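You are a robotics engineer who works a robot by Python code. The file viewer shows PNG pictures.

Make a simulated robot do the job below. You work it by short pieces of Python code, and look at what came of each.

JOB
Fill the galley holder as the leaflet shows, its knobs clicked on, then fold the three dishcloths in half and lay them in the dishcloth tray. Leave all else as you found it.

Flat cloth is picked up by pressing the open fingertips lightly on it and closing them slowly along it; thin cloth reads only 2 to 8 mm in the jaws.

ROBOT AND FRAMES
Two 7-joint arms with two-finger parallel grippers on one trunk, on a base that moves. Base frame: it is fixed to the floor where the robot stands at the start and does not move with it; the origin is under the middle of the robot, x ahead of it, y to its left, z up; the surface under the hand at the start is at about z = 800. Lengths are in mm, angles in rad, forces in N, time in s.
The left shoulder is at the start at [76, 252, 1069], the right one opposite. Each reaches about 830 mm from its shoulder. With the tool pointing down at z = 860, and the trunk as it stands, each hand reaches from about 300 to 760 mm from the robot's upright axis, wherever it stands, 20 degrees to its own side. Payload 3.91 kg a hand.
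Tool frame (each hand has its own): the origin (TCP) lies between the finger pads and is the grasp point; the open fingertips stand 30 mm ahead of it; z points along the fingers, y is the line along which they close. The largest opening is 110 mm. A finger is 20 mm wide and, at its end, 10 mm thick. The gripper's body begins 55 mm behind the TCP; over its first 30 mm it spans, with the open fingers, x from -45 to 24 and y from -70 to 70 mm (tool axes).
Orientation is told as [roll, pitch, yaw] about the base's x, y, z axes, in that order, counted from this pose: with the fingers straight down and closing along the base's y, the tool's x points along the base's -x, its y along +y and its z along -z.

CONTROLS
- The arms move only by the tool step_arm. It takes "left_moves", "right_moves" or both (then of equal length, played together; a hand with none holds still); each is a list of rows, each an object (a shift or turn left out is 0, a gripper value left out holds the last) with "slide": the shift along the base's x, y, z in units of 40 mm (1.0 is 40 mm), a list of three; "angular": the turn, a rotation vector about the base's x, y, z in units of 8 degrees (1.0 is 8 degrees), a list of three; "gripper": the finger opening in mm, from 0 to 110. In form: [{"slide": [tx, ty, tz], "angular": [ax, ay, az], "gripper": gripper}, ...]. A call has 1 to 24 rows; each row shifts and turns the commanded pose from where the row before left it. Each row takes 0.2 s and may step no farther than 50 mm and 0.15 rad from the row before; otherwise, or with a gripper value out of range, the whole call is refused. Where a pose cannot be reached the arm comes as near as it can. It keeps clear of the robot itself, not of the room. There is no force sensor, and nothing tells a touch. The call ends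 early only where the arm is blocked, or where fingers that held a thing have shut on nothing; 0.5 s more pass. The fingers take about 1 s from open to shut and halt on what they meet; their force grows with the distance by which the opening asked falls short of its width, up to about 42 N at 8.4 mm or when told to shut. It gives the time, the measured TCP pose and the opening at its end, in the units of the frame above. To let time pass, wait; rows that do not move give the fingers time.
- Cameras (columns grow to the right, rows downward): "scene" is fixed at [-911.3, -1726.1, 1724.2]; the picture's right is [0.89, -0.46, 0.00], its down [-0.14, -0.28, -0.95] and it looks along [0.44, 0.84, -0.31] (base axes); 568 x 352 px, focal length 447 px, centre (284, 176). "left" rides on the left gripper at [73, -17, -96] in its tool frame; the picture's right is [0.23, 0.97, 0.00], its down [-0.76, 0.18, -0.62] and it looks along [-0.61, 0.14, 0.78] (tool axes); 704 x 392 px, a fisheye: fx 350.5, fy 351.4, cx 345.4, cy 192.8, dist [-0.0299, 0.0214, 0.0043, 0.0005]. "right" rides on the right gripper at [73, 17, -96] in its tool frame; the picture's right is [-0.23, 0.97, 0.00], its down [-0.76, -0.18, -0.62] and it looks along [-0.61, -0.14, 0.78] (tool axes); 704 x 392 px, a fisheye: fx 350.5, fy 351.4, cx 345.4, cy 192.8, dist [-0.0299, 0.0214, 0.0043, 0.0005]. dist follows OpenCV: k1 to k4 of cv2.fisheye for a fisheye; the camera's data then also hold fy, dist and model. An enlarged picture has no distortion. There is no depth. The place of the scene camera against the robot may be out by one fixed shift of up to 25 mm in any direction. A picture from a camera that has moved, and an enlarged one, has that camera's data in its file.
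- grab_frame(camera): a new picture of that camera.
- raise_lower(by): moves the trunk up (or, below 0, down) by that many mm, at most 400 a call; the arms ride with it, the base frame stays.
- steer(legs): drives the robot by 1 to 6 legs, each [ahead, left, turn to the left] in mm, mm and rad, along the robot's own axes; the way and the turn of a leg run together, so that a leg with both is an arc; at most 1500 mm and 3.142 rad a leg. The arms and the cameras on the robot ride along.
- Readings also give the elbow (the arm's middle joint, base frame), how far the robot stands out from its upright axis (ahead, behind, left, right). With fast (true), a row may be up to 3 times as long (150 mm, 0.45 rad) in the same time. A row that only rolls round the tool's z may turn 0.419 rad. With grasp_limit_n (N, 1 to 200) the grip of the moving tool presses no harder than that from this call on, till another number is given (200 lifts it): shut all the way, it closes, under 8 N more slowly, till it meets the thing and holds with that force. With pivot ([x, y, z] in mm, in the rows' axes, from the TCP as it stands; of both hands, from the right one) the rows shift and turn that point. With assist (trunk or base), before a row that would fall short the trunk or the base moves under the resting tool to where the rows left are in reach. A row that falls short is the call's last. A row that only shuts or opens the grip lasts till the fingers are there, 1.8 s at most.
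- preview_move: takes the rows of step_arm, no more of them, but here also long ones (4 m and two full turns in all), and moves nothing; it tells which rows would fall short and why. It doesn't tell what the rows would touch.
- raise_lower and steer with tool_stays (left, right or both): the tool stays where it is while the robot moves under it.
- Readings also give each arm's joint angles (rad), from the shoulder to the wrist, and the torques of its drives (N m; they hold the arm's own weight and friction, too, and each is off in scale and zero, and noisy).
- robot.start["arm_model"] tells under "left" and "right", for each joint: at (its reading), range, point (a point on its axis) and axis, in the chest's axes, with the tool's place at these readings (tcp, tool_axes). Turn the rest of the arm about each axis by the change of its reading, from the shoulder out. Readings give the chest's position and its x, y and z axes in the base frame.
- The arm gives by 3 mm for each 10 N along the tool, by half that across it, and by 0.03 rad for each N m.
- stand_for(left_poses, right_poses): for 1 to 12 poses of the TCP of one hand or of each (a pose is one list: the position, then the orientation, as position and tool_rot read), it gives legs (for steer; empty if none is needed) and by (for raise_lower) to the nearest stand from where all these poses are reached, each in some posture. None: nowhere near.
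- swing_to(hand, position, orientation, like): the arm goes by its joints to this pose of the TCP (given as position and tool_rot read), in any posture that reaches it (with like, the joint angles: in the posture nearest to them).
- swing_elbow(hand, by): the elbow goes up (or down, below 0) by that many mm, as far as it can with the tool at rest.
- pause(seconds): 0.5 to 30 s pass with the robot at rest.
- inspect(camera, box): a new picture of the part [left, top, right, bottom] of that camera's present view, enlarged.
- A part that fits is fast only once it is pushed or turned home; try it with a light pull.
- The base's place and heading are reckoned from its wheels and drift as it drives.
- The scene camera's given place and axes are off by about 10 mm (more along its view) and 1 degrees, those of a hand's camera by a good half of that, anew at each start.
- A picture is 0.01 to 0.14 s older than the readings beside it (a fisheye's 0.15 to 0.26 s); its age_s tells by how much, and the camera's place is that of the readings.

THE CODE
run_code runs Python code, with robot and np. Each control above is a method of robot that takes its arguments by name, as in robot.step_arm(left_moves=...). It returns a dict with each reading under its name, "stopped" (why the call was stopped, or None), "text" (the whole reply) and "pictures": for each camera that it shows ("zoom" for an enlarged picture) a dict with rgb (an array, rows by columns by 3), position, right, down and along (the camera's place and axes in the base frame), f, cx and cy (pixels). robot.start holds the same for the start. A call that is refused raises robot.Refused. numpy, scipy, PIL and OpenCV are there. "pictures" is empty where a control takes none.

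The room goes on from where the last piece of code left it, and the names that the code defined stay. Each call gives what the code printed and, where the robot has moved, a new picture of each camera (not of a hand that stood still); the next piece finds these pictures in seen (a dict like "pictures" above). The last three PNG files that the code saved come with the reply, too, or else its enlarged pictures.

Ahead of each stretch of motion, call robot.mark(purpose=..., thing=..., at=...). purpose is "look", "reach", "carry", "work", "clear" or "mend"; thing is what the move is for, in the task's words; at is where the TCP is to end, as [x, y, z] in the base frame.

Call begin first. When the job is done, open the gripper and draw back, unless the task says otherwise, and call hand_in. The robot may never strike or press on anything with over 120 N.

Request:
begin()

```text
The code runs in /workdir/runs/start0.
time: 0.0
left_position: [433.0, -32.1, 1027.9]
left_tool_rot: [-0.005, 0.0, 0.007]
left_grip_width: 110.0
left_joint angles: [2.295, 0.124, -1.312, 1.646, 1.766, -1.827, 1.576]
left_joint torques: [17.17, 0.52, 6.39, -1.55, 0.02, -0.29, 0.0]
left_elbow: [404.0, 263.9, 1132.9]
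right_position: [382.3, -475.5, 979.3]
right_tool_rot: [-0.002, -0.009, 0.0]
right_grip_width: 110.0
right_joint angles: [0.775, 1.733, -0.017, 2.025, 1.798, -1.676, 0.447]
right_joint torques: [7.52, 13.51, 7.8, -1.83, 0.05, -0.09, -0.03]
right_elbow: [93.1, -581.0, 1127.9]
trunk travel left (down, up): [-333.0, 182.0]
robot x, y, heading: [0.6, 1.1, 0.004]
stands out: [490.0, 310.0, 320.0, 650.0]
chest position: [58.7, 0.0, 1080.0]
chest axes: [[0.8498, 0.0, -0.527], [0.0, 1.0, 0.0], [0.527, 0.0, 0.8498]]
at 0 s; pictures: scene, right, left
```

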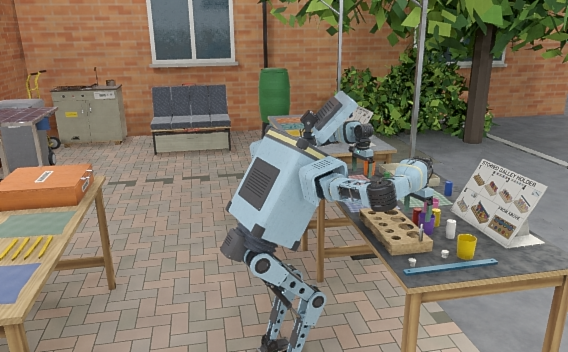

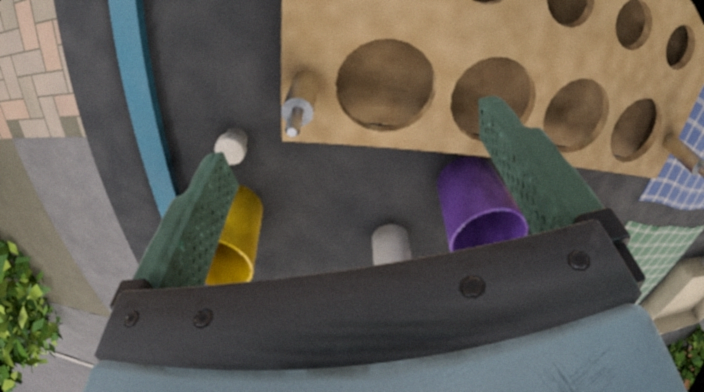

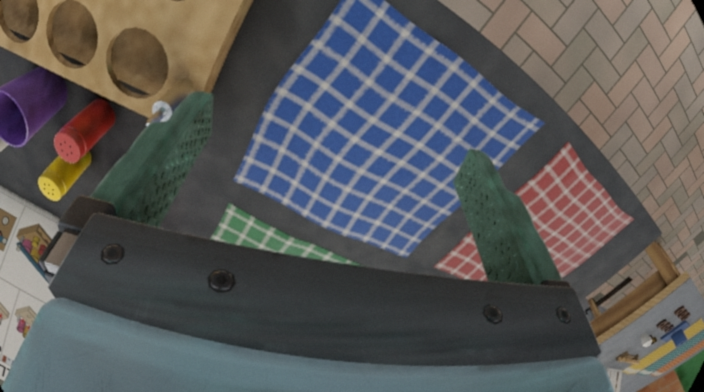

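```python
from PIL import Image
import cv2, json
print(robot.start.keys())
def sv(p,name,scale=1):
    im=Image.fromarray(np.asarray(p['rgb']).astype(np.uint8))
    if scale!=1: im=im.resize((int(im.width*scale),int(im.height*scale)),Image.LANCZOS)
    im.save(name)
r=robot.inspect(camera='scene',box=[450,152,550,252]); z=r['pictures']['zoom']; print(z['rgb'].shape, {k:v for k,v in z.items() if k!='rgb'}); sv(z,'a.png')
r=robot.inspect(camera='scene',box=[340,160,500,290]); z=r['pictures']['zoom']; sv(z,'b.png')
print(robot.start['arm_model'])
print({k:v for k,v in robot.start['pictures']['left'].items() if k!='rgb'})
```

```text
dict_keys(['stopped', 'text', 'time', 'left_position', 'left_tool_rot', 'left_grip_width', 'left_joint angles', 'left_joint torques', 'left_elbow', 'right_position', 'right_tool_rot', 'right_grip_width', 'right_joint angles', 'right_joint torques', 'right_elbow', 'trunk travel left (down, up)', 'robot x, y, heading', 'stands out', 'chest position', 'chest axes', 'pictures', 'arm_model'])
(352, 568, 3) {'position': array([ -911.3, -1726.1,  1724.2]), 'right': array([ 0.8883, -0.4592,  0.    ]), 'down': array([-0.1429, -0.2763, -0.9504]), 'along': array([ 0.4364,  0.8442, -0.3111]), 'f': 1573.9, 'cx': -431.7, 'cy': 84.5, 'age_s': 0.102}
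{'left': {'at': [2.29424, 0.12322, -1.31231, 1.64567, 1.7654, -1.82753, 1.5769], 'range': [[-1.15192, 2.96706], [-0.40143, 2.56563], [-2.56563, 2.56563], [0.03491, 2.51327], [-2.86234, 2.86234], [-2.00713, 2.00713], [-3.00197, 3.00197]], 'point': [[20.0, 182.0, 0.0], [20.0, 252.0, 0.0], [94.3, 264.3, 65.6], [265.1, 264.1, 226.7], [273.9, 170.7, 268.7], [245.5, -31.1, 314.7], [274.5, -31.4, 267.9]], 'axis': [[0.0, -1.0, 0.0], [-0.662, 0.0, 0.7495], [-0.7438, -0.1229, -0.657], [0.6635, -0.2537, -0.7038], [0.1357, 0.966, -0.2203], [-0.8502, -0.0007, -0.5265], [-0.5265, 0.0049, 0.8502]], 'slides': [False, False, False, False, False, False, False], 'tcp': [345.6, -32.0, 153.2], 'tool_axes': [[-0.8502, -0.0068, -0.5265], [-0.0032, 1.0, -0.0078], [0.5265, -0.0049, -0.8502]]}, 'right': {'at': [0.7744, 1.73276, -0.01693, 2.02406, 1.79786, -1.67569, 0.44663], 'range': [[-1.15192, 2.96706], [-0.40143, 2.56563], [-2.56563, 2.56563], [0.03491, 2.51327], [-2.86234, 2.86234], [-2.00713, 2.00713], [-3.00197, 3.00197]], 'point': [[20.0, -182.0, 0.0], [20.0, -252.0, 0.0], [8.7, -350.5, 11.5], [4.3, -580.5, 59.0], [79.8, -564.9, 126.9], [226.5, -475.2, 245.4], [256.0, -475.3, 199.0]], 'axis': [[0.0, -1.0, 0.0], [-0.7148, 0.0, -0.6993], [-0.1128, -0.9869, 0.1153], [-0.678, 0.1613, 0.7172], [0.7024, 0.4297, 0.5674], [0.3637, -0.9019, 0.2329], [0.5349, -0.0024, -0.8449]], 'slides': [False, False, False, False, False, False, False], 'tcp': [328.2, -475.6, 84.9], 'tool_axes': [[-0.8449, 0.0, -0.5349], [0.0013, 1.0, -0.0021], [0.5349, -0.0024, -0.8449]]}}
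{'position': array([ 359.7,  -50.1, 1123.2]), 'right': array([-0.2332,  0.9724, -0.0042]), 'down': array([0.7614, 0.1853, 0.6213]), 'along': array([ 0.6049,  0.1417, -0.7835]), 'f': 350.5, 'cx': 345.4, 'cy': 192.8, 'fy': 351.4, 'dist': array([-0.0299,  0.0214,  0.0043,  0.0005]), 'model': 'fisheye', 'age_s': 0.172}
at 0 s; pictures: a.png, b.png
```

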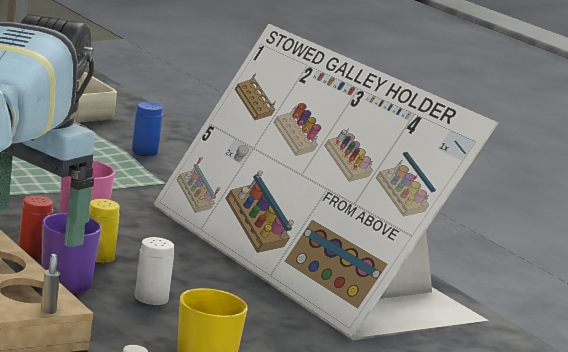

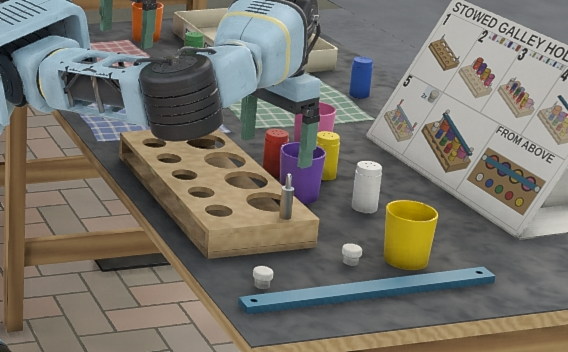

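```python
def zoom(cam,box,name,scale=2):
    r=robot.inspect(camera=cam,box=box); z=r['pictures']['zoom']; sv(z,name,scale); return z
z1=zoom('scene',[465,160,515,195],'a.png')
z2=zoom('scene',[490,170,540,215],'b.png')
z3=zoom('scene',[475,200,525,240],'c.png')
```

```text
at 0 s; pictures: a.png, b.png, c.png
```

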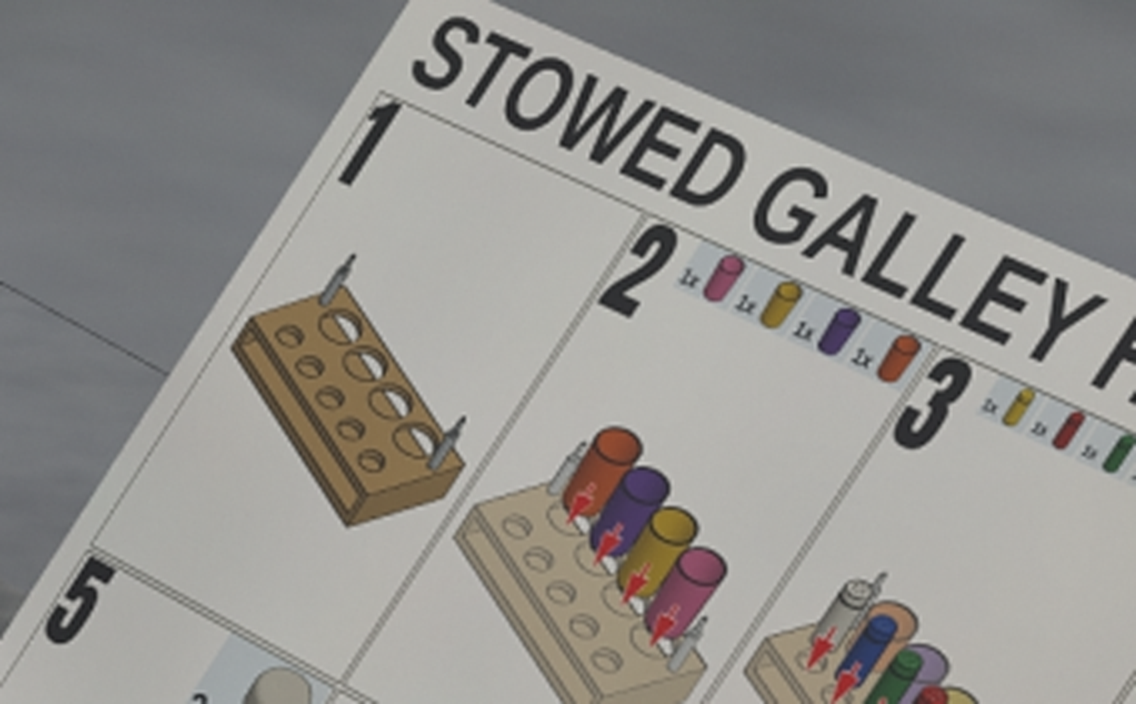

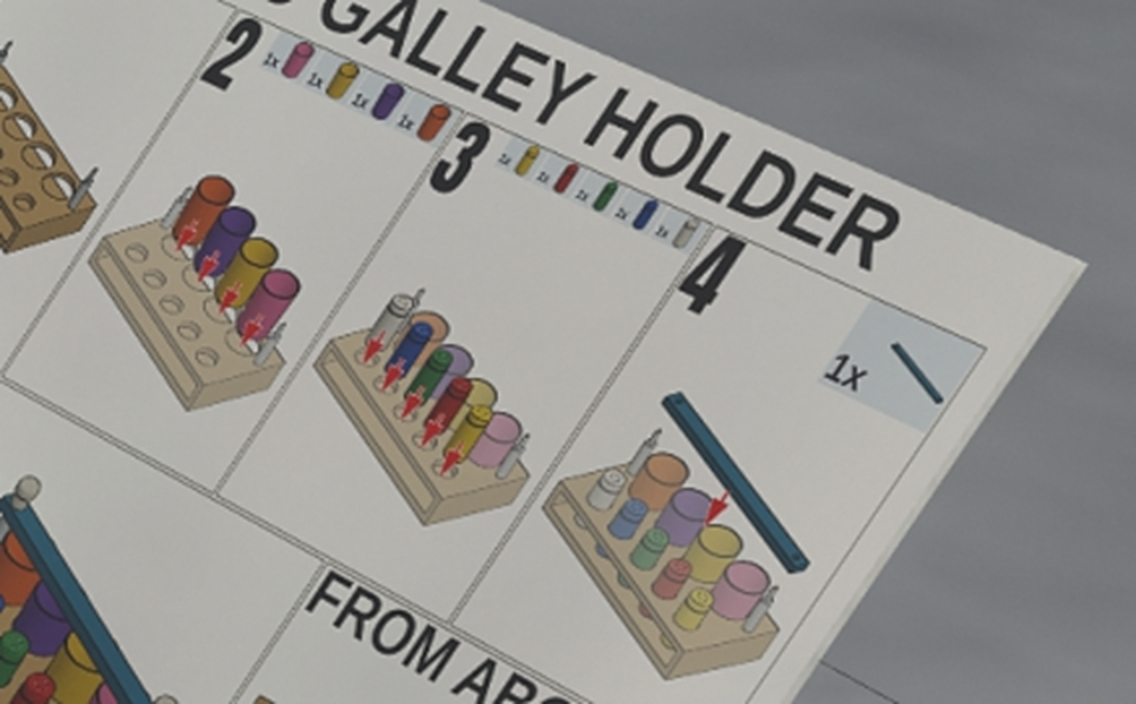

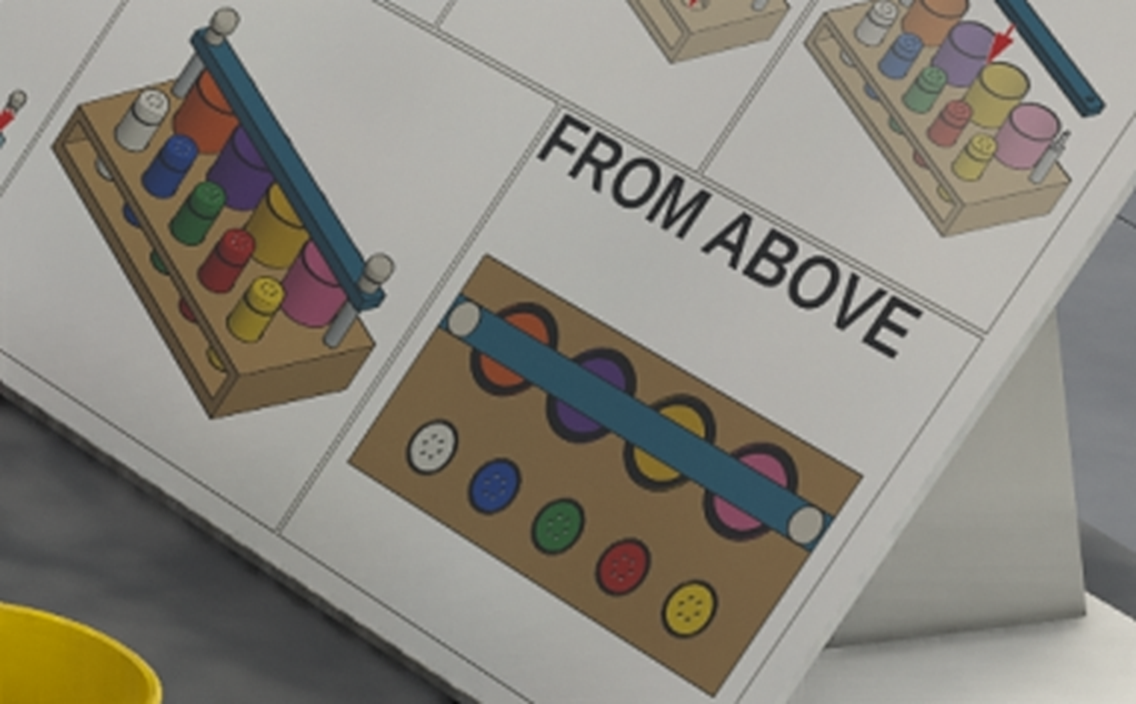

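```python
z1=zoom('scene',[448,185,498,225],'a.png')
z2=zoom('scene',[335,150,430,210],'b.png')
z3=zoom('scene',[380,155,475,215],'c.png')
```

```text
at 0 s; pictures: a.png, b.png, c.png
```

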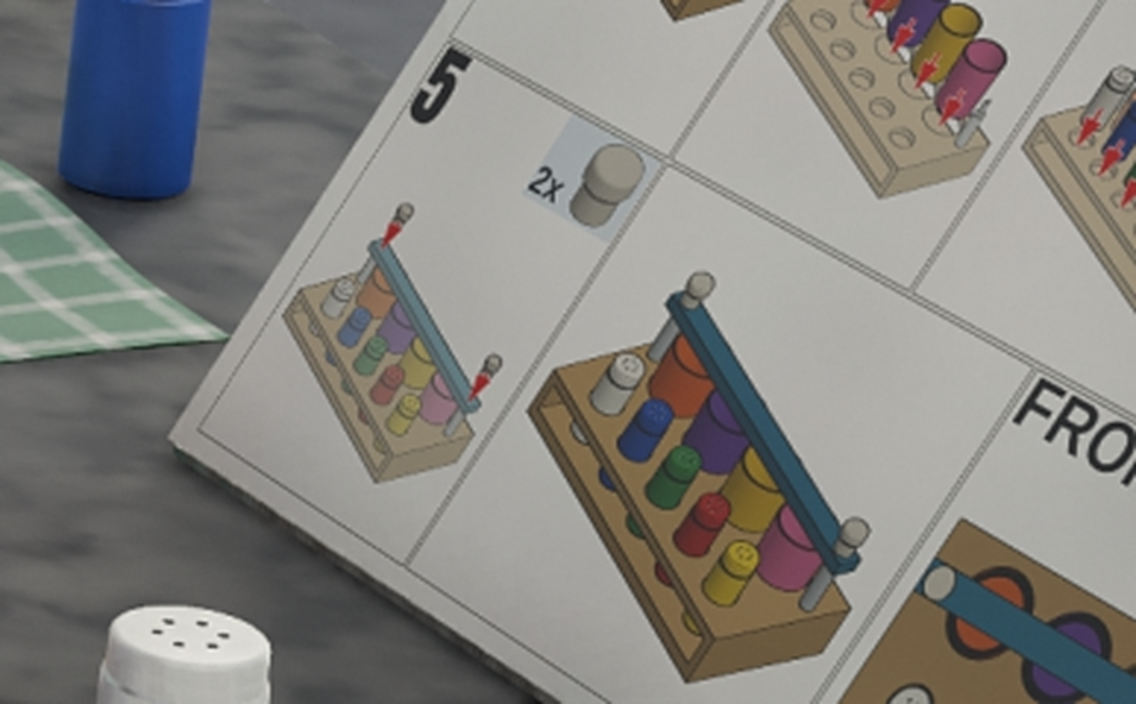

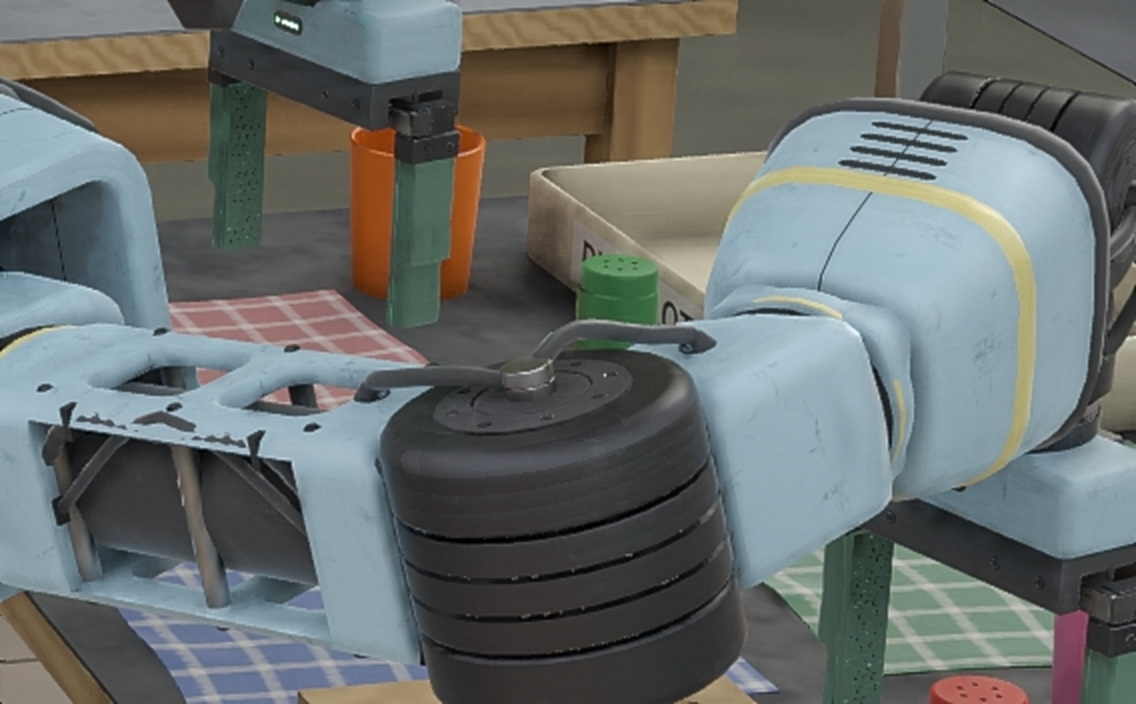

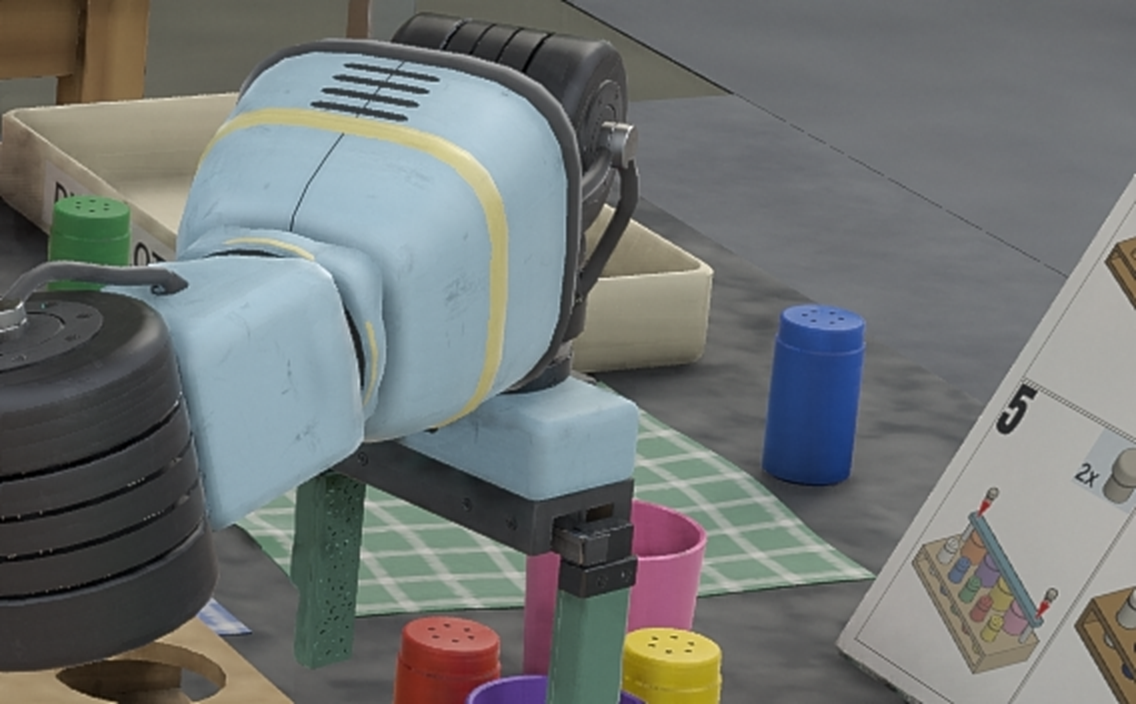

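```python
from scipy.spatial.transform import Rotation as Rot
def cam_axes(p):
    return np.array([p['right'],p['down'],p['along']],float)
def proj(p,P):
    P=np.atleast_2d(np.asarray(P,float)); A=cam_axes(p); Q=(P-np.array(p['position']))@A.T
    fx=p['f']; fy=p.get('fy',fx)
    if p.get('model')=='fisheye':
        r=np.hypot(Q[:,0],Q[:,1]); th=np.arctan2(r,Q[:,2]); k=p['dist']
        td=th*(1+k[0]*th**2+k[1]*th**4+k[2]*th**6+k[3]*th**8)
        s=td/np.maximum(r,1e-9)
        return np.stack([p['cx']+fx*Q[:,0]*s,p['cy']+fy*Q[:,1]*s],1)
    zz=np.where(Q[:,2]>1e-6,Q[:,2],1e-6)
    return np.stack([p['cx']+fx*Q[:,0]/zz,p['cy']+fy*Q[:,1]/zz],1)
def ray(p,uv):
    fx=p['f']; fy=p.get('fy',fx)
    x=(uv[0]-p['cx'])/fx; y=(uv[1]-p['cy'])/fy
    if p.get('model')=='fisheye':
        td=np.hypot(x,y); k=p['dist']; th=td
        for _ in range(20):
            f=th*(1+k[0]*th**2+k[1]*th**4+k[2]*th**6+k[3]*th**8)-td
            df=1+3*k[0]*th**2+5*k[1]*th**4+7*k[2]*th**6+9*k[3]*th**8
            th-=f/df
        s=np.sin(th)/max(td,1e-9); d=np.array([x*s,y*s,np.cos(th)])
    else:
        d=np.array([x,y,1.0])
    d=d@cam_axes(p); return d/np.linalg.norm(d)
def bp(p,uv,z):
    d=ray(p,uv); o=np.array(p['position'],float); return o+d*(z-o[2])/d[2]
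def tri(obs):
    A=np.zeros((3,3)); b=np.zeros(3)
    for p,uv in obs:
        d=ray(p,uv); M=np.eye(3)-np.outer(d,d); A+=M; b+=M@np.array(p['position'],float)
    X=np.linalg.solve(A,b)
    res=[np.linalg.norm(np.cross(X-np.array(p['position']),ray(p,uv))) for p,uv in obs]
    return X,res
def ortho(p,z,xr,yr,s=1.0,grid=50,name=None):
    # up = +x, left = +y
    xs=np.arange(xr[1],xr[0],-1/s); ys=np.arange(yr[1],yr[0],-1/s)
    X,Y=np.meshgrid(xs,ys,indexing='ij')
    uv=proj(p,np.stack([X.ravel(),Y.ravel(),np.full(X.size,z)],1)).astype(np.float32)
    im=cv2.remap(np.ascontiguousarray(p['rgb']).astype(np.uint8),uv[:,0].reshape(X.shape),uv[:,1].reshape(X.shape),cv2.INTER_CUBIC)
    if grid:
        ov=im.copy()
        for x in range(int(np.ceil(xr[0]/grid))*grid,int(xr[1])+1,grid):
            r=int(round((xr[1]-x)*s)); cv2.line(ov,(0,r),(im.shape[1],r),(255,255,255),1)
        for y in range(int(np.ceil(yr[0]/grid))*grid,int(yr[1])+1,grid):
            c=int(round((yr[1]-y)*s)); cv2.line(ov,(c,0),(c,im.shape[0]),(255,255,255),1)
        im=cv2.addWeighted(im,0.75,ov,0.25,0)
        for x in range(int(np.ceil(xr[0]/grid))*grid,int(xr[1])+1,grid):
            r=int(round((xr[1]-x)*s)); cv2.putText(im,str(x),(2,r-2),0,0.4,(255,255,0),1)
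        for y in range(int(np.ceil(yr[0]/grid))*grid,int(yr[1])+1,grid):
            c=int(round((yr[1]-y)*s)); cv2.putText(im,str(y),(c+2,12),0,0.4,(0,255,255),1)
    if name: Image.fromarray(im).save(name)
    return im
L0=robot.grab_frame(camera='left')['pictures']['left']; R0=robot.grab_frame(camera='right')['pictures']['right']; S0=robot.grab_frame(camera='scene')['pictures']['scene']
ortho(L0,800,(200,900),(-500,600),1.1,name='a.png')
ortho(R0,800,(200,900),(-900,200),1.1,name='b.png')
Z0=robot.inspect(camera='scene',box=[330,150,568,300])['pictures']['zoom']
ortho(Z0,800,(200,1100),(-900,700),0.8,grid=100,name='c.png')
```

```text
at 0 s; pictures: a.png, b.png, c.png
```

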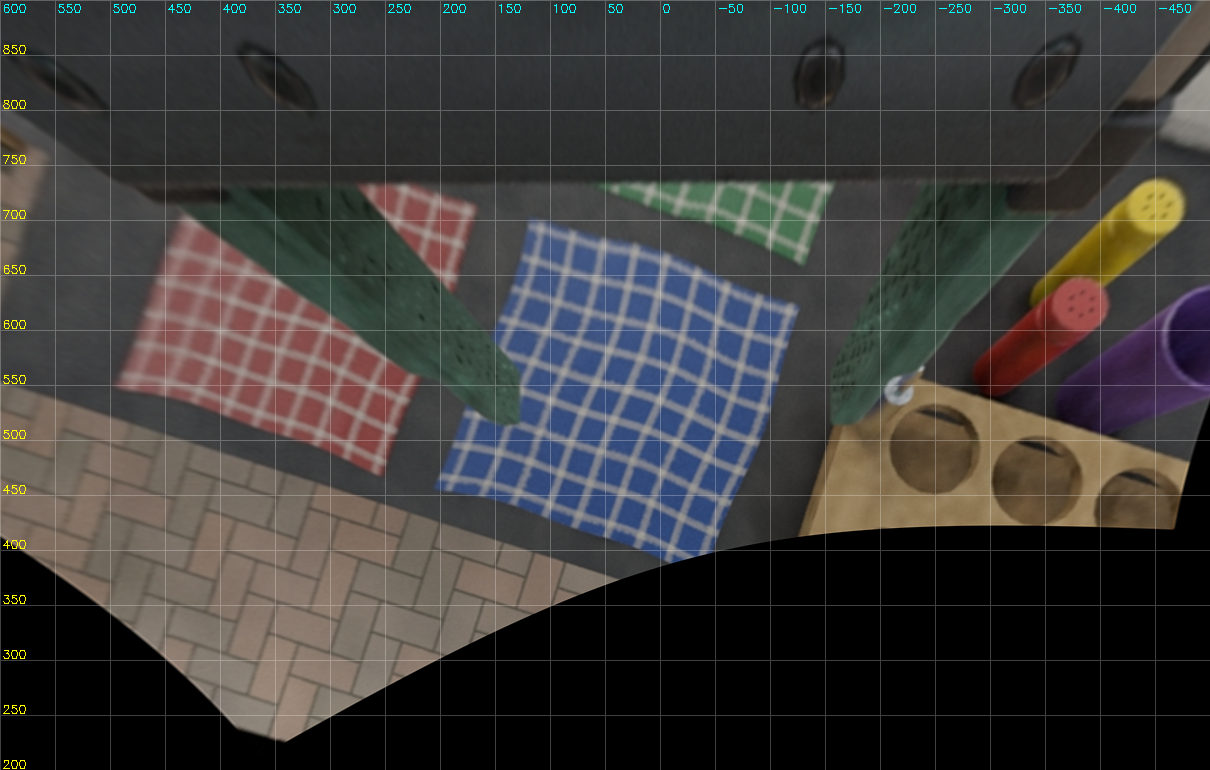

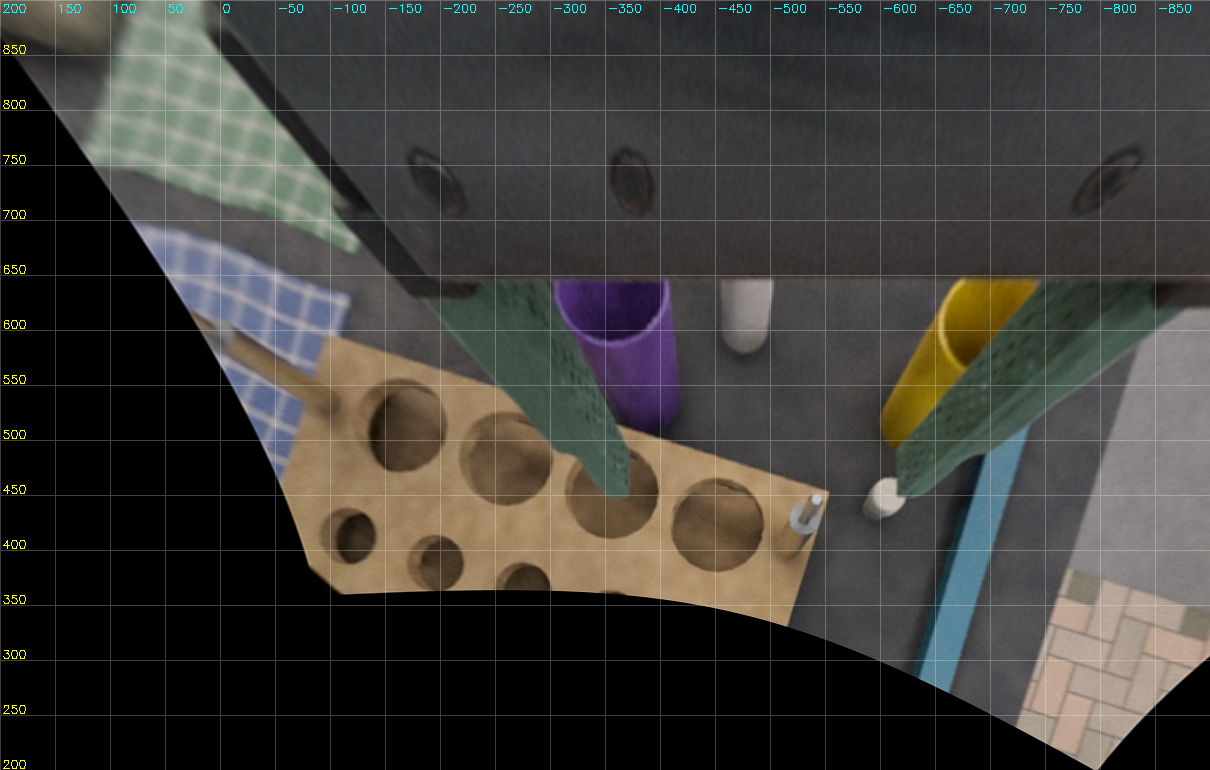

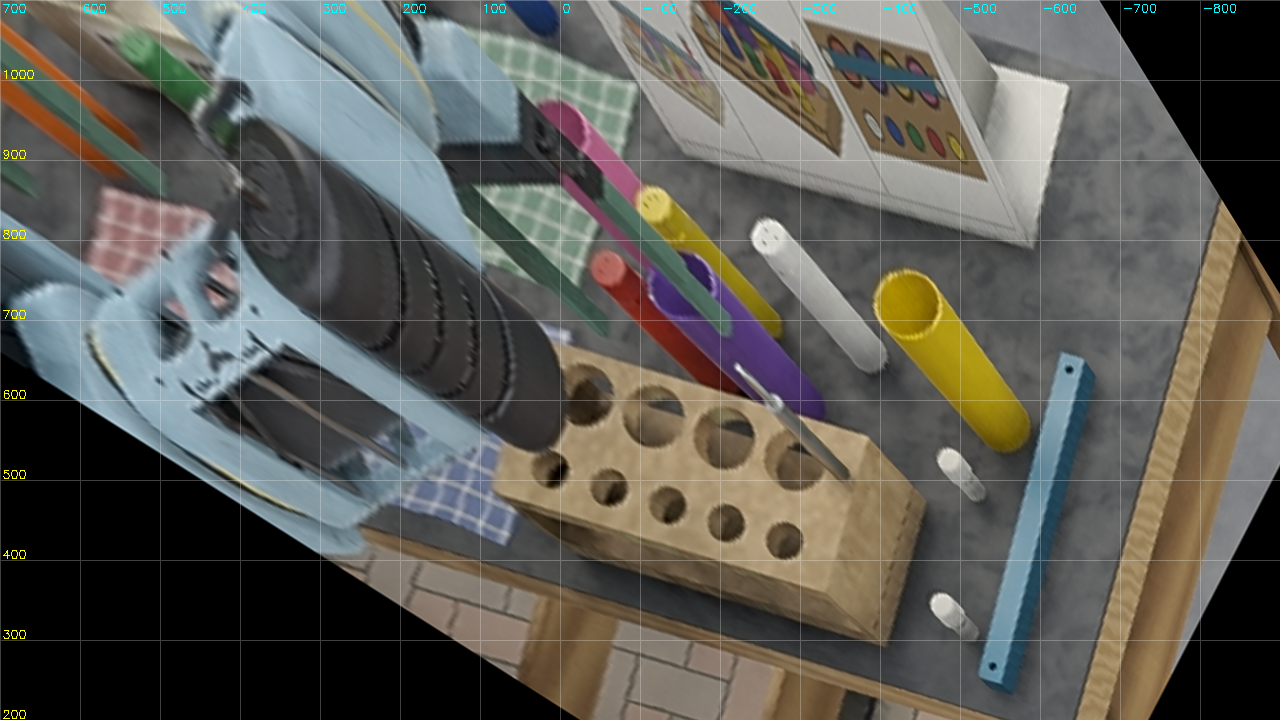

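```python
ZR=zoom('right',[260,0,704,240],'a.png',1.5)
ZL=zoom('left',[0,0,300,200],'b.png',1.5)
ZS=zoom('scene',[355,200,450,260],'c.png',2)
for z in (ZR,ZL,ZS): print(z['rgb'].shape,{k:v for k,v in z.items() if k!='rgb'})
```

```text
(704, 704, 3) {'position': array([ 309.1, -459.7, 1074.7]), 'right': array([ 2.276e-01,  9.737e-01, -4.000e-04]), 'down': array([ 0.7561, -0.1766,  0.6302]), 'along': array([ 0.6136, -0.1437, -0.7765]), 'f': 290.3, 'cx': 81.3, 'cy': 622.4, 'age_s': 0.202}
(704, 704, 3) {'position': array([ 359.7,  -50.1, 1123.2]), 'right': array([-0.2332,  0.9724, -0.0042]), 'down': array([0.7614, 0.1853, 0.6213]), 'along': array([ 0.6049,  0.1417, -0.7835]), 'f': 323.5, 'cx': 693.6, 'cy': 693.6, 'age_s': 0.172}
(352, 568, 3) {'position': array([ -911.3, -1726.1,  1724.2]), 'right': array([ 0.8883, -0.4592,  0.    ]), 'down': array([-0.1429, -0.2763, -0.9504]), 'along': array([ 0.4364,  0.8442, -0.3111]), 'f': 2623.2, 'cx': -411.2, 'cy': -140.8, 'age_s': 0.102}
at 0 s; pictures: a.png, b.png, c.png
```

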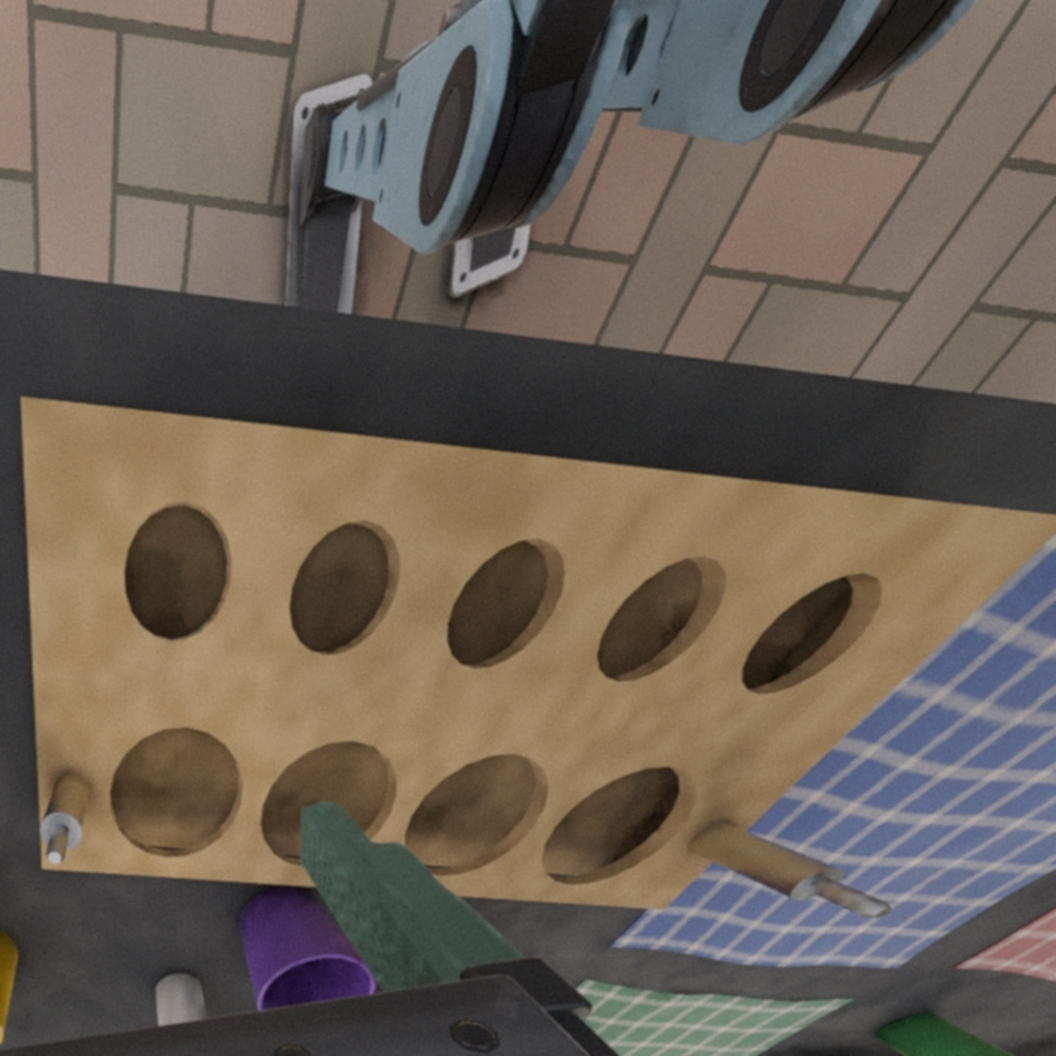

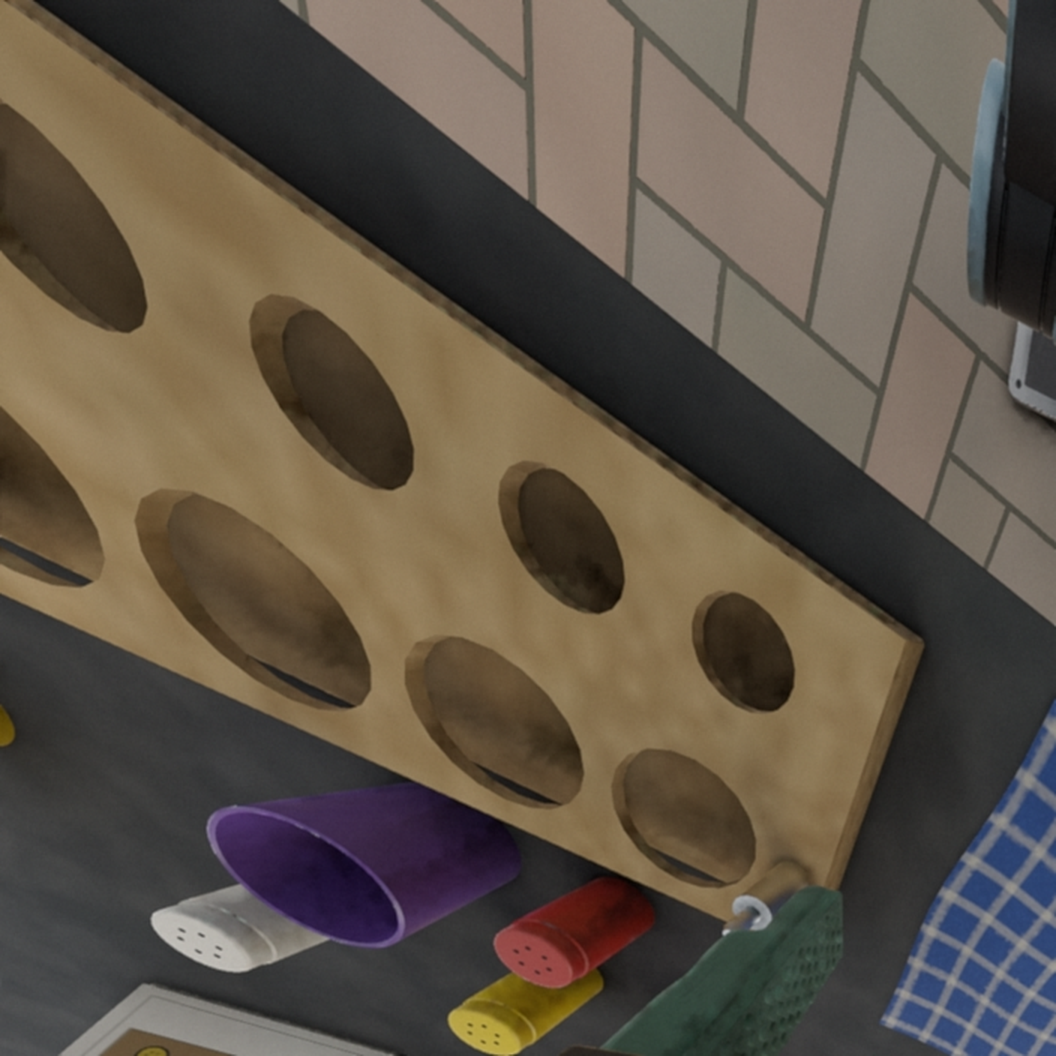

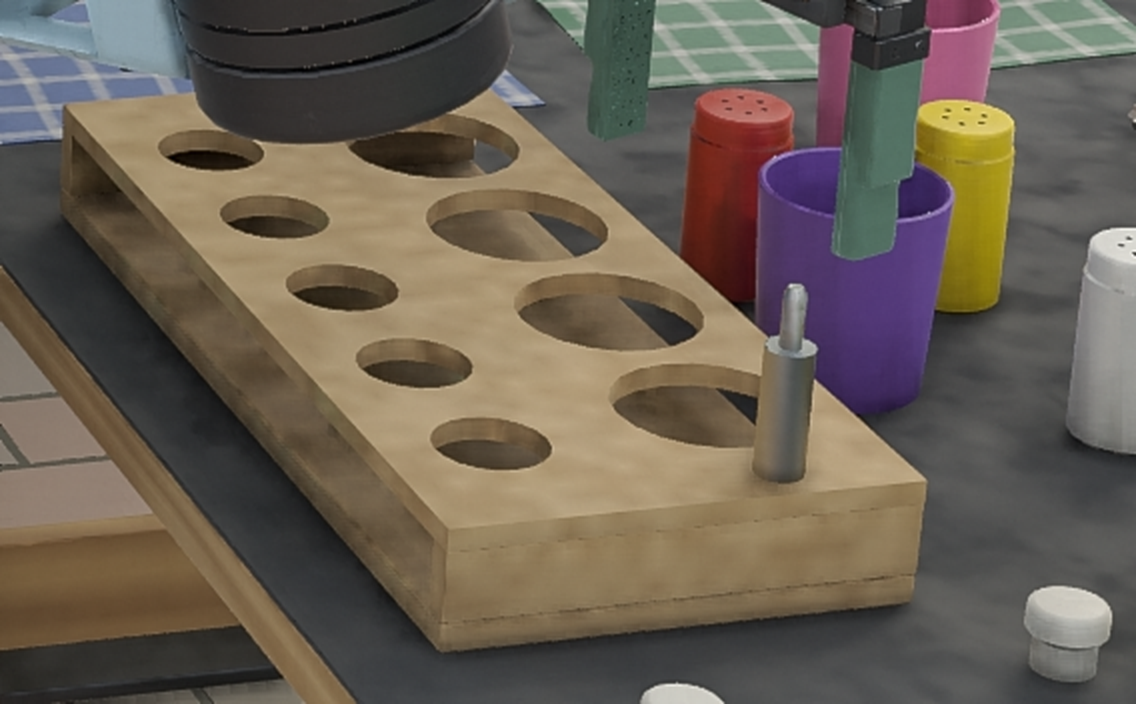

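```python
from scipy.optimize import least_squares
oR={'tnr':(21,397),'tfr':(42,868),'pRt':(55,857),'pRs':(61,832),'pLt':(880,908),'s5':(177,571),'s4':(344,587),'s3':(506,603),'s2':(661,619),'s1':(811,633),'b4':(176,792),'b3':(329,803),'b2':(476,814),'b1':(618,825),'blue':(613,946)}
oL={'tnl':(906,642),'bnl':(924,641),'s1':(743,651),'s2':(561,536),'s3':(331,391),'b1':(683,817),'b2':(493,721),'b3':(253,599),'blue':(881,1024),'red':(535,953),'yel':(485,1030),'pur':(305,877)}
oS={'tnl':(64,104),'bnl':(62,213),'tnr':(445,529),'tfr':(926,481),'s1':(211,149),'s2':(274,217),'s3':(342,287),'s4':(414,363),'s5':(491,443),'b1':(433,145),'b2':(517,225),'b3':(609,311),'pRt':(795,286),'pRs':(790,345),'blue':(545,103),'red':(743,102),'yel':(965,113),'pur':(856,187)}
def adj(p,v):
    q=dict(p); R=Rot.from_rotvec(v[3:6]).as_matrix()
    q['position']=np.array(p['position'])+v[:3]
    for k in ('right','down','along'): q[k]=R@np.array(p[k])
    return q
cams=[(ZR,oR,1.5),(ZL,oL,1.5),(ZS,oS,2)]
names=[n for n in set(oR)|set(oL)|set(oS) if sum(n in o for _,o,_ in cams)>=2]; names.sort()
X0=np.array([tri([(p,np.array(o[n])/s) for p,o,s in cams if n in o])[0] for n in names])
for n in names:
    if n in oR and n in oL: print(n,[np.round(a,1) for a in tri([(p,np.array(o[n])/s) for p,o,s in cams[:2]])])
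def res(v):
    X=v[18:].reshape(-1,3); r=[]
    for i,(p,o,s) in enumerate(cams):
        q=adj(p,v[6*i:6*i+6])
        for j,n in enumerate(names):
            if n in o: r+=list((proj(q,X[j])[0]-np.array(o[n])/s)/1.5)
        r+=list(v[6*i:6*i+3]/(4 if i<2 else 20))+list(v[6*i+3:6*i+6]/(0.008 if i<2 else 0.015))
    top=[X[j,2] for j,n in enumerate(names) if n[0] in 'sbt' and n not in('bnl','blue')]
    r+=list((np.array(top)-np.mean(top))/0.5)
    r.append((X[names.index('blue'),2]-1-X[names.index('bnl'),2])/1.5)
    return np.array(r)
sol=least_squares(res,np.r_[np.zeros(18),X0.ravel()],loss='soft_l1')
print(np.round(sol.x[:18].reshape(3,6),4), np.round(np.abs(sol.fun).max(),2), np.round(np.sqrt(np.mean(sol.fun**2)),2))
for n,X in zip(names,sol.x[18:].reshape(-1,3)): print(n,np.round(X,1))
vS=sol.x[12:18]; vR=sol.x[:6]; vL=sol.x[6:12]
```

```text
b1 [array([ 470.3, -219.1,  851.5]), array([1.9, 1.9])]
b2 [array([ 445.3, -296.9,  852.3]), array([1.9, 1.9])]
b3 [array([ 420.3, -374.3,  853.2]), array([2.1, 2.1])]
blue [array([ 622.5, -123.8,  804.9]), array([2.3, 2.3])]
s1 [array([ 390.7, -179. ,  850.6]), array([1.9, 1.9])]
s2 [array([ 370.2, -243.8,  851. ]), array([2.2, 2.2])]
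s3 [array([ 349.6, -308.6,  851.6]), array([2.2, 2.2])]
[[-1.20900e+00 -1.25040e+00 -5.98800e-01  4.00000e-03  5.60000e-03
  -4.00000e-03]
 [ 7.72100e-01  1.42580e+00  1.22670e+00  4.10000e-03 -4.20000e-03
   5.30000e-03]
 [ 1.15140e+01 -3.80860e+00 -2.10999e+01  1.00000e-04  1.52000e-02
  -1.17000e-02]] 1.14 0.39
b1 [ 472.8 -217.4  849.1]
b2 [ 447.7 -296.   849.2]
b3 [ 422.7 -374.7  849.3]
blue [ 626.7 -119.9  800.4]
bnl [ 370.7 -108.5  799.3]
pRs [ 383.2 -505.6  898.7]
pRt [ 383.1 -505.5  921.5]
pur [ 534.4 -387.6  882.1]
red [ 561.4 -297.9  877.7]
s1 [ 391.9 -177.2  849. ]
s2 [ 371.3 -242.5  849. ]
s3 [ 350.5 -307.8  849.2]
s4 [ 329.6 -373.3  849.2]
s5 [ 309.1 -438.3  849.2]
tfr [ 423.5 -536.3  849.1]
tnl [ 371.2 -106.9  849. ]
tnr [ 252.6 -481.7  849.1]
yel [ 630.1 -350.   878.1]
at 0 s; pictures: none, as the robot has not moved
```

```python
ZS2=zoom('scene',[400,215,500,280],'a.png',2)
ZS3=zoom('scene',[350,150,460,215],'b.png',2)
ZS4=zoom('scene',[290,130,568,352],'c.png',2)
```

```text
at 0 s; pictures: a.png, b.png, c.png
```

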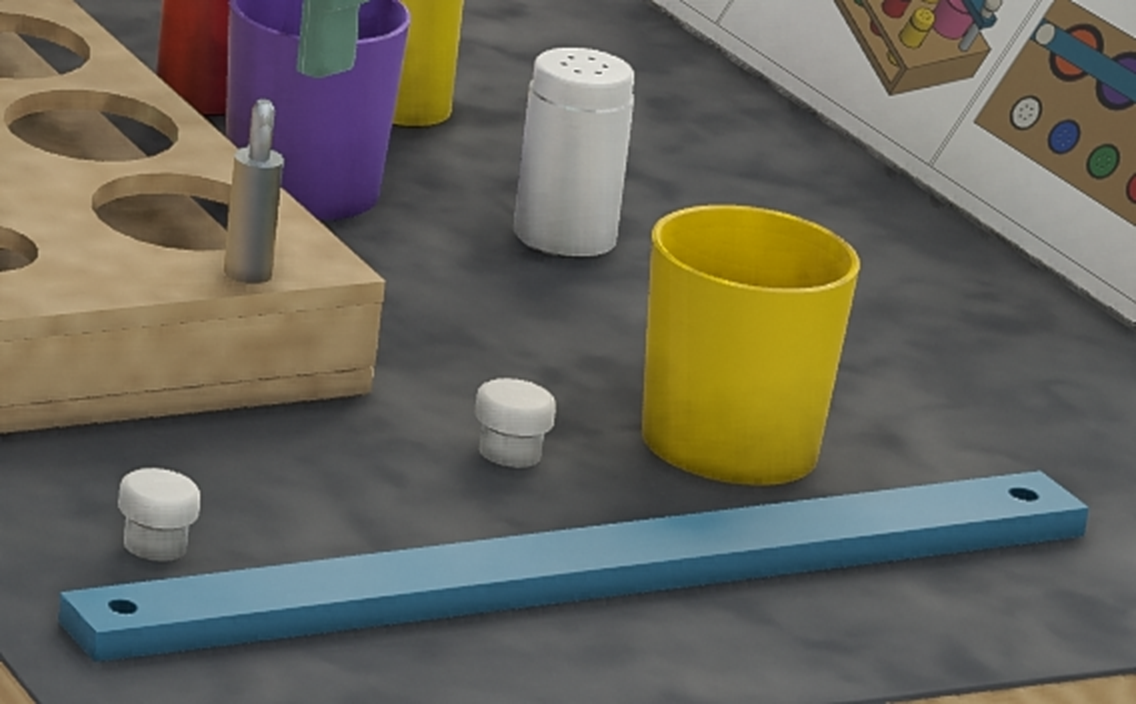

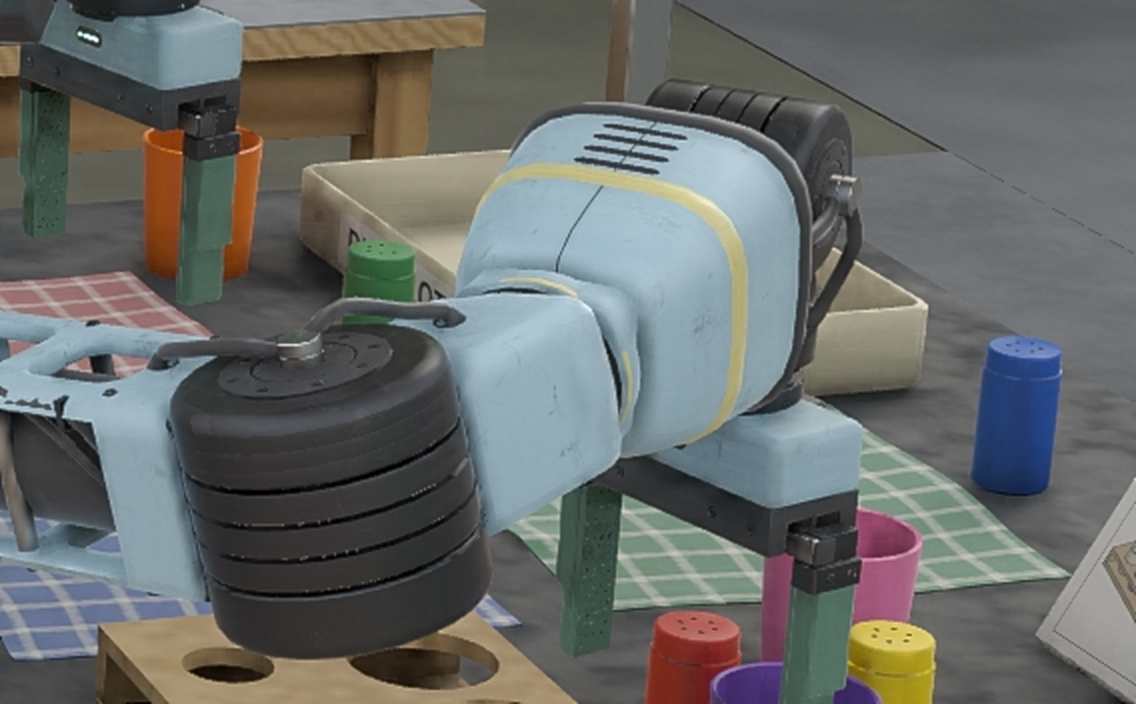

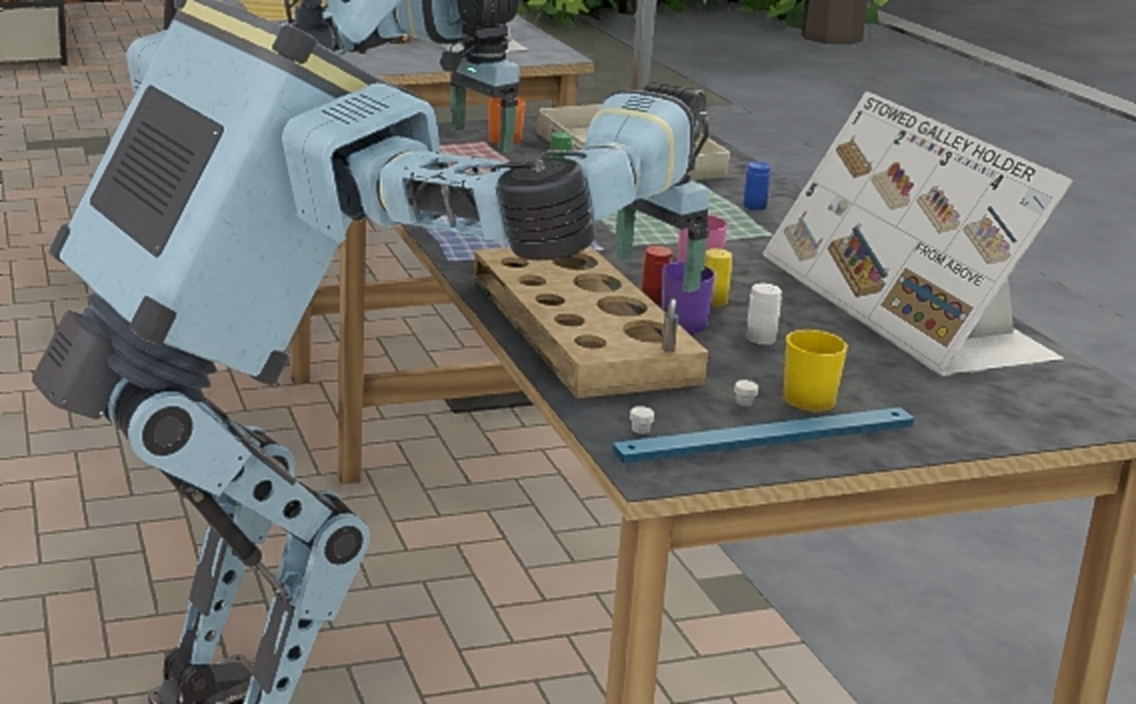

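```python
def sb(Z,uv,z,s=2): return np.round(bp(adj(Z,vS),np.array(uv)/s,z),1)
def dia(Z,a,b,z): return np.round(np.linalg.norm(sb(Z,a,z)-sb(Z,b,z)),1)
def wid(Z,a,b,P):
    q=adj(Z,vS); d=np.linalg.norm(np.array(P)-q['position']); 
    return np.round(d*np.arccos(ray(q,np.array(a)/2)@ray(q,np.array(b)/2)),1)
print('white',sb(ZS2,(584,64),878),wid(ZS2,(529,110),(632,118),[600,-480,860]),wid(ZS2,(514,222),(618,233),[600,-480,800]))
print('ycup',sb(ZS2,(755,249),882),wid(ZS2,(652,236),(859,263),[530,-620,880]),wid(ZS2,(642,430),(818,456),[530,-620,800]),sb(ZS2,(730,444),800))
for nm,t,b,wa,wb,wc,wd in (('k1',(516,395),(510,452),(475,408),(556,415),(479,446),(542,452)),('k2',(159,486),(156,545),(119,500),(200,505),(124,540),(187,543))):
    B=sb(ZS2,b,800); print(nm,B,[sb(ZS2,t,z) for z in (820,822,824,826)],wid(ZS2,wa,wb,B),wid(ZS2,wc,wd,B))
print('bar',[sb(ZS2,u,812) for u in [(61,593),(97,632),(1087,508),(1042,471),(122,607),(1024,494)]],sb(ZS2,(97,660),800),sb(ZS2,(1085,535),800))
print('hole d',wid(ZS2,(108,607),(137,607),[260,-620,812]),wid(ZS2,(1009,494),(1039,494),[600,-740,812]))
print('post',wid(ZS2,(235,160),(283,162),[383,-505,898]),wid(ZS2,(251,125),(272,126),[383,-505,910]))
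print('holes',wid(ZS,(514,305),(704,318),[422,-374,849]),wid(ZS,(356,360),(472,366),[329,-373,849]))
print('orange',sb(ZS3,(203,139),882),sb(ZS3,(197,265),800))
print('green',sb(ZS3,(382,250),878)); print('blue',sb(ZS3,(1025,347),878),sb(ZS3,(1012,480),800))
print('pink',sb(ZS3,(845,537),882))
print('tray',[sb(ZS3,u,800) for u in [(303,245),(920,385)]],[sb(ZS3,u,z) for z in (840,845,850) for u in [(305,167),(926,303)]])
print('greencloth',sb(ZS3,(1068,577),801),'red',sb(ZS3,(130,272),801),'blue',sb(ZS3,(13,660),801))
print('leaflet',sb(ZS3,(1038,638),802),sb(ZS4,(943,373),802),sb(ZS4,(1062,358),802))
print('table',sb(ZS4,(627,503),800),sb(ZS4,(400,226),800),sb(ZS4,(1130,445),800),sb(ZS3,(860,243),800),sb(ZS3,(0,207),800),sb(ZS3,(300,190),800))
```

```text
white [ 592.8 -475.   878. ] 39.5 40.4
ycup [ 510.9 -630.8  882. ] 72.4 62.6 [ 511.6 -630.3  800. ]
k1 [ 435.  -594.2  800. ] [array([ 441.1, -588.9,  820. ]), array([ 438. , -591.5,  822. ]), array([ 435. , -594.1,  824. ]), array([ 431.9, -596.6,  826. ])] 28.8 22.4
k2 [ 270.5 -581.1  800. ] [array([ 275.5, -575.2,  820. ]), array([ 272.8, -577.8,  822. ]), array([ 270.2, -580.5,  824. ]), array([ 267.5, -583.1,  826. ])] 28.5 22.1
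bar [array([ 202.3, -605.2,  812. ]), array([ 195. , -631.3,  812. ]), array([ 566.4, -741.2,  812. ]), array([ 575.6, -715.1,  812. ]), array([ 214.3, -622.9,  812. ]), array([ 555.4, -723.3,  812. ])] [ 196.8 -630.6  800. ] [ 568.6 -740.6  800. ]
hole d 10.0 10.1
post 17.5 7.7
holes 69.7 42.0
orange [841.6 413.5 882. ] [843.1 415.2 800. ]
green [799.9 198.6 878. ]
blue [ 983.5 -101.8  878. ] [988.9 -98.2 800. ]
pink [ 691.4 -261.   882. ]
tray [array([924.9, 413.5, 800. ]), array([1060.2,   35.4,  800. ])] [array([947.3, 442.1, 840. ]), array([1080.6,   55.5,  840. ]), array([936.6, 429.6, 845. ]), array([1069.1,   45.2,  845. ]), array([925.9, 417. , 850. ]), array([1057.6,   34.8,  850. ])]
greencloth [ 905.1 -212.5  801. ] red [797.3 422.6 801. ] blue [376.4 -33.2 801. ]
leaflet [ 828.4 -263.2  802. ] [ 720.2 -668.9  802. ] [ 897.1 -719.1  802. ]
table [ 139.7 -697.7  800. ] [395.8 133.  800. ] [ 755.6 -897.7  800. ] [1224.7  242.4  800. ] [808.8 573.2 800. ] [997.4 504.7 800. ]
at 0 s; pictures: none, as the robot has not moved
```

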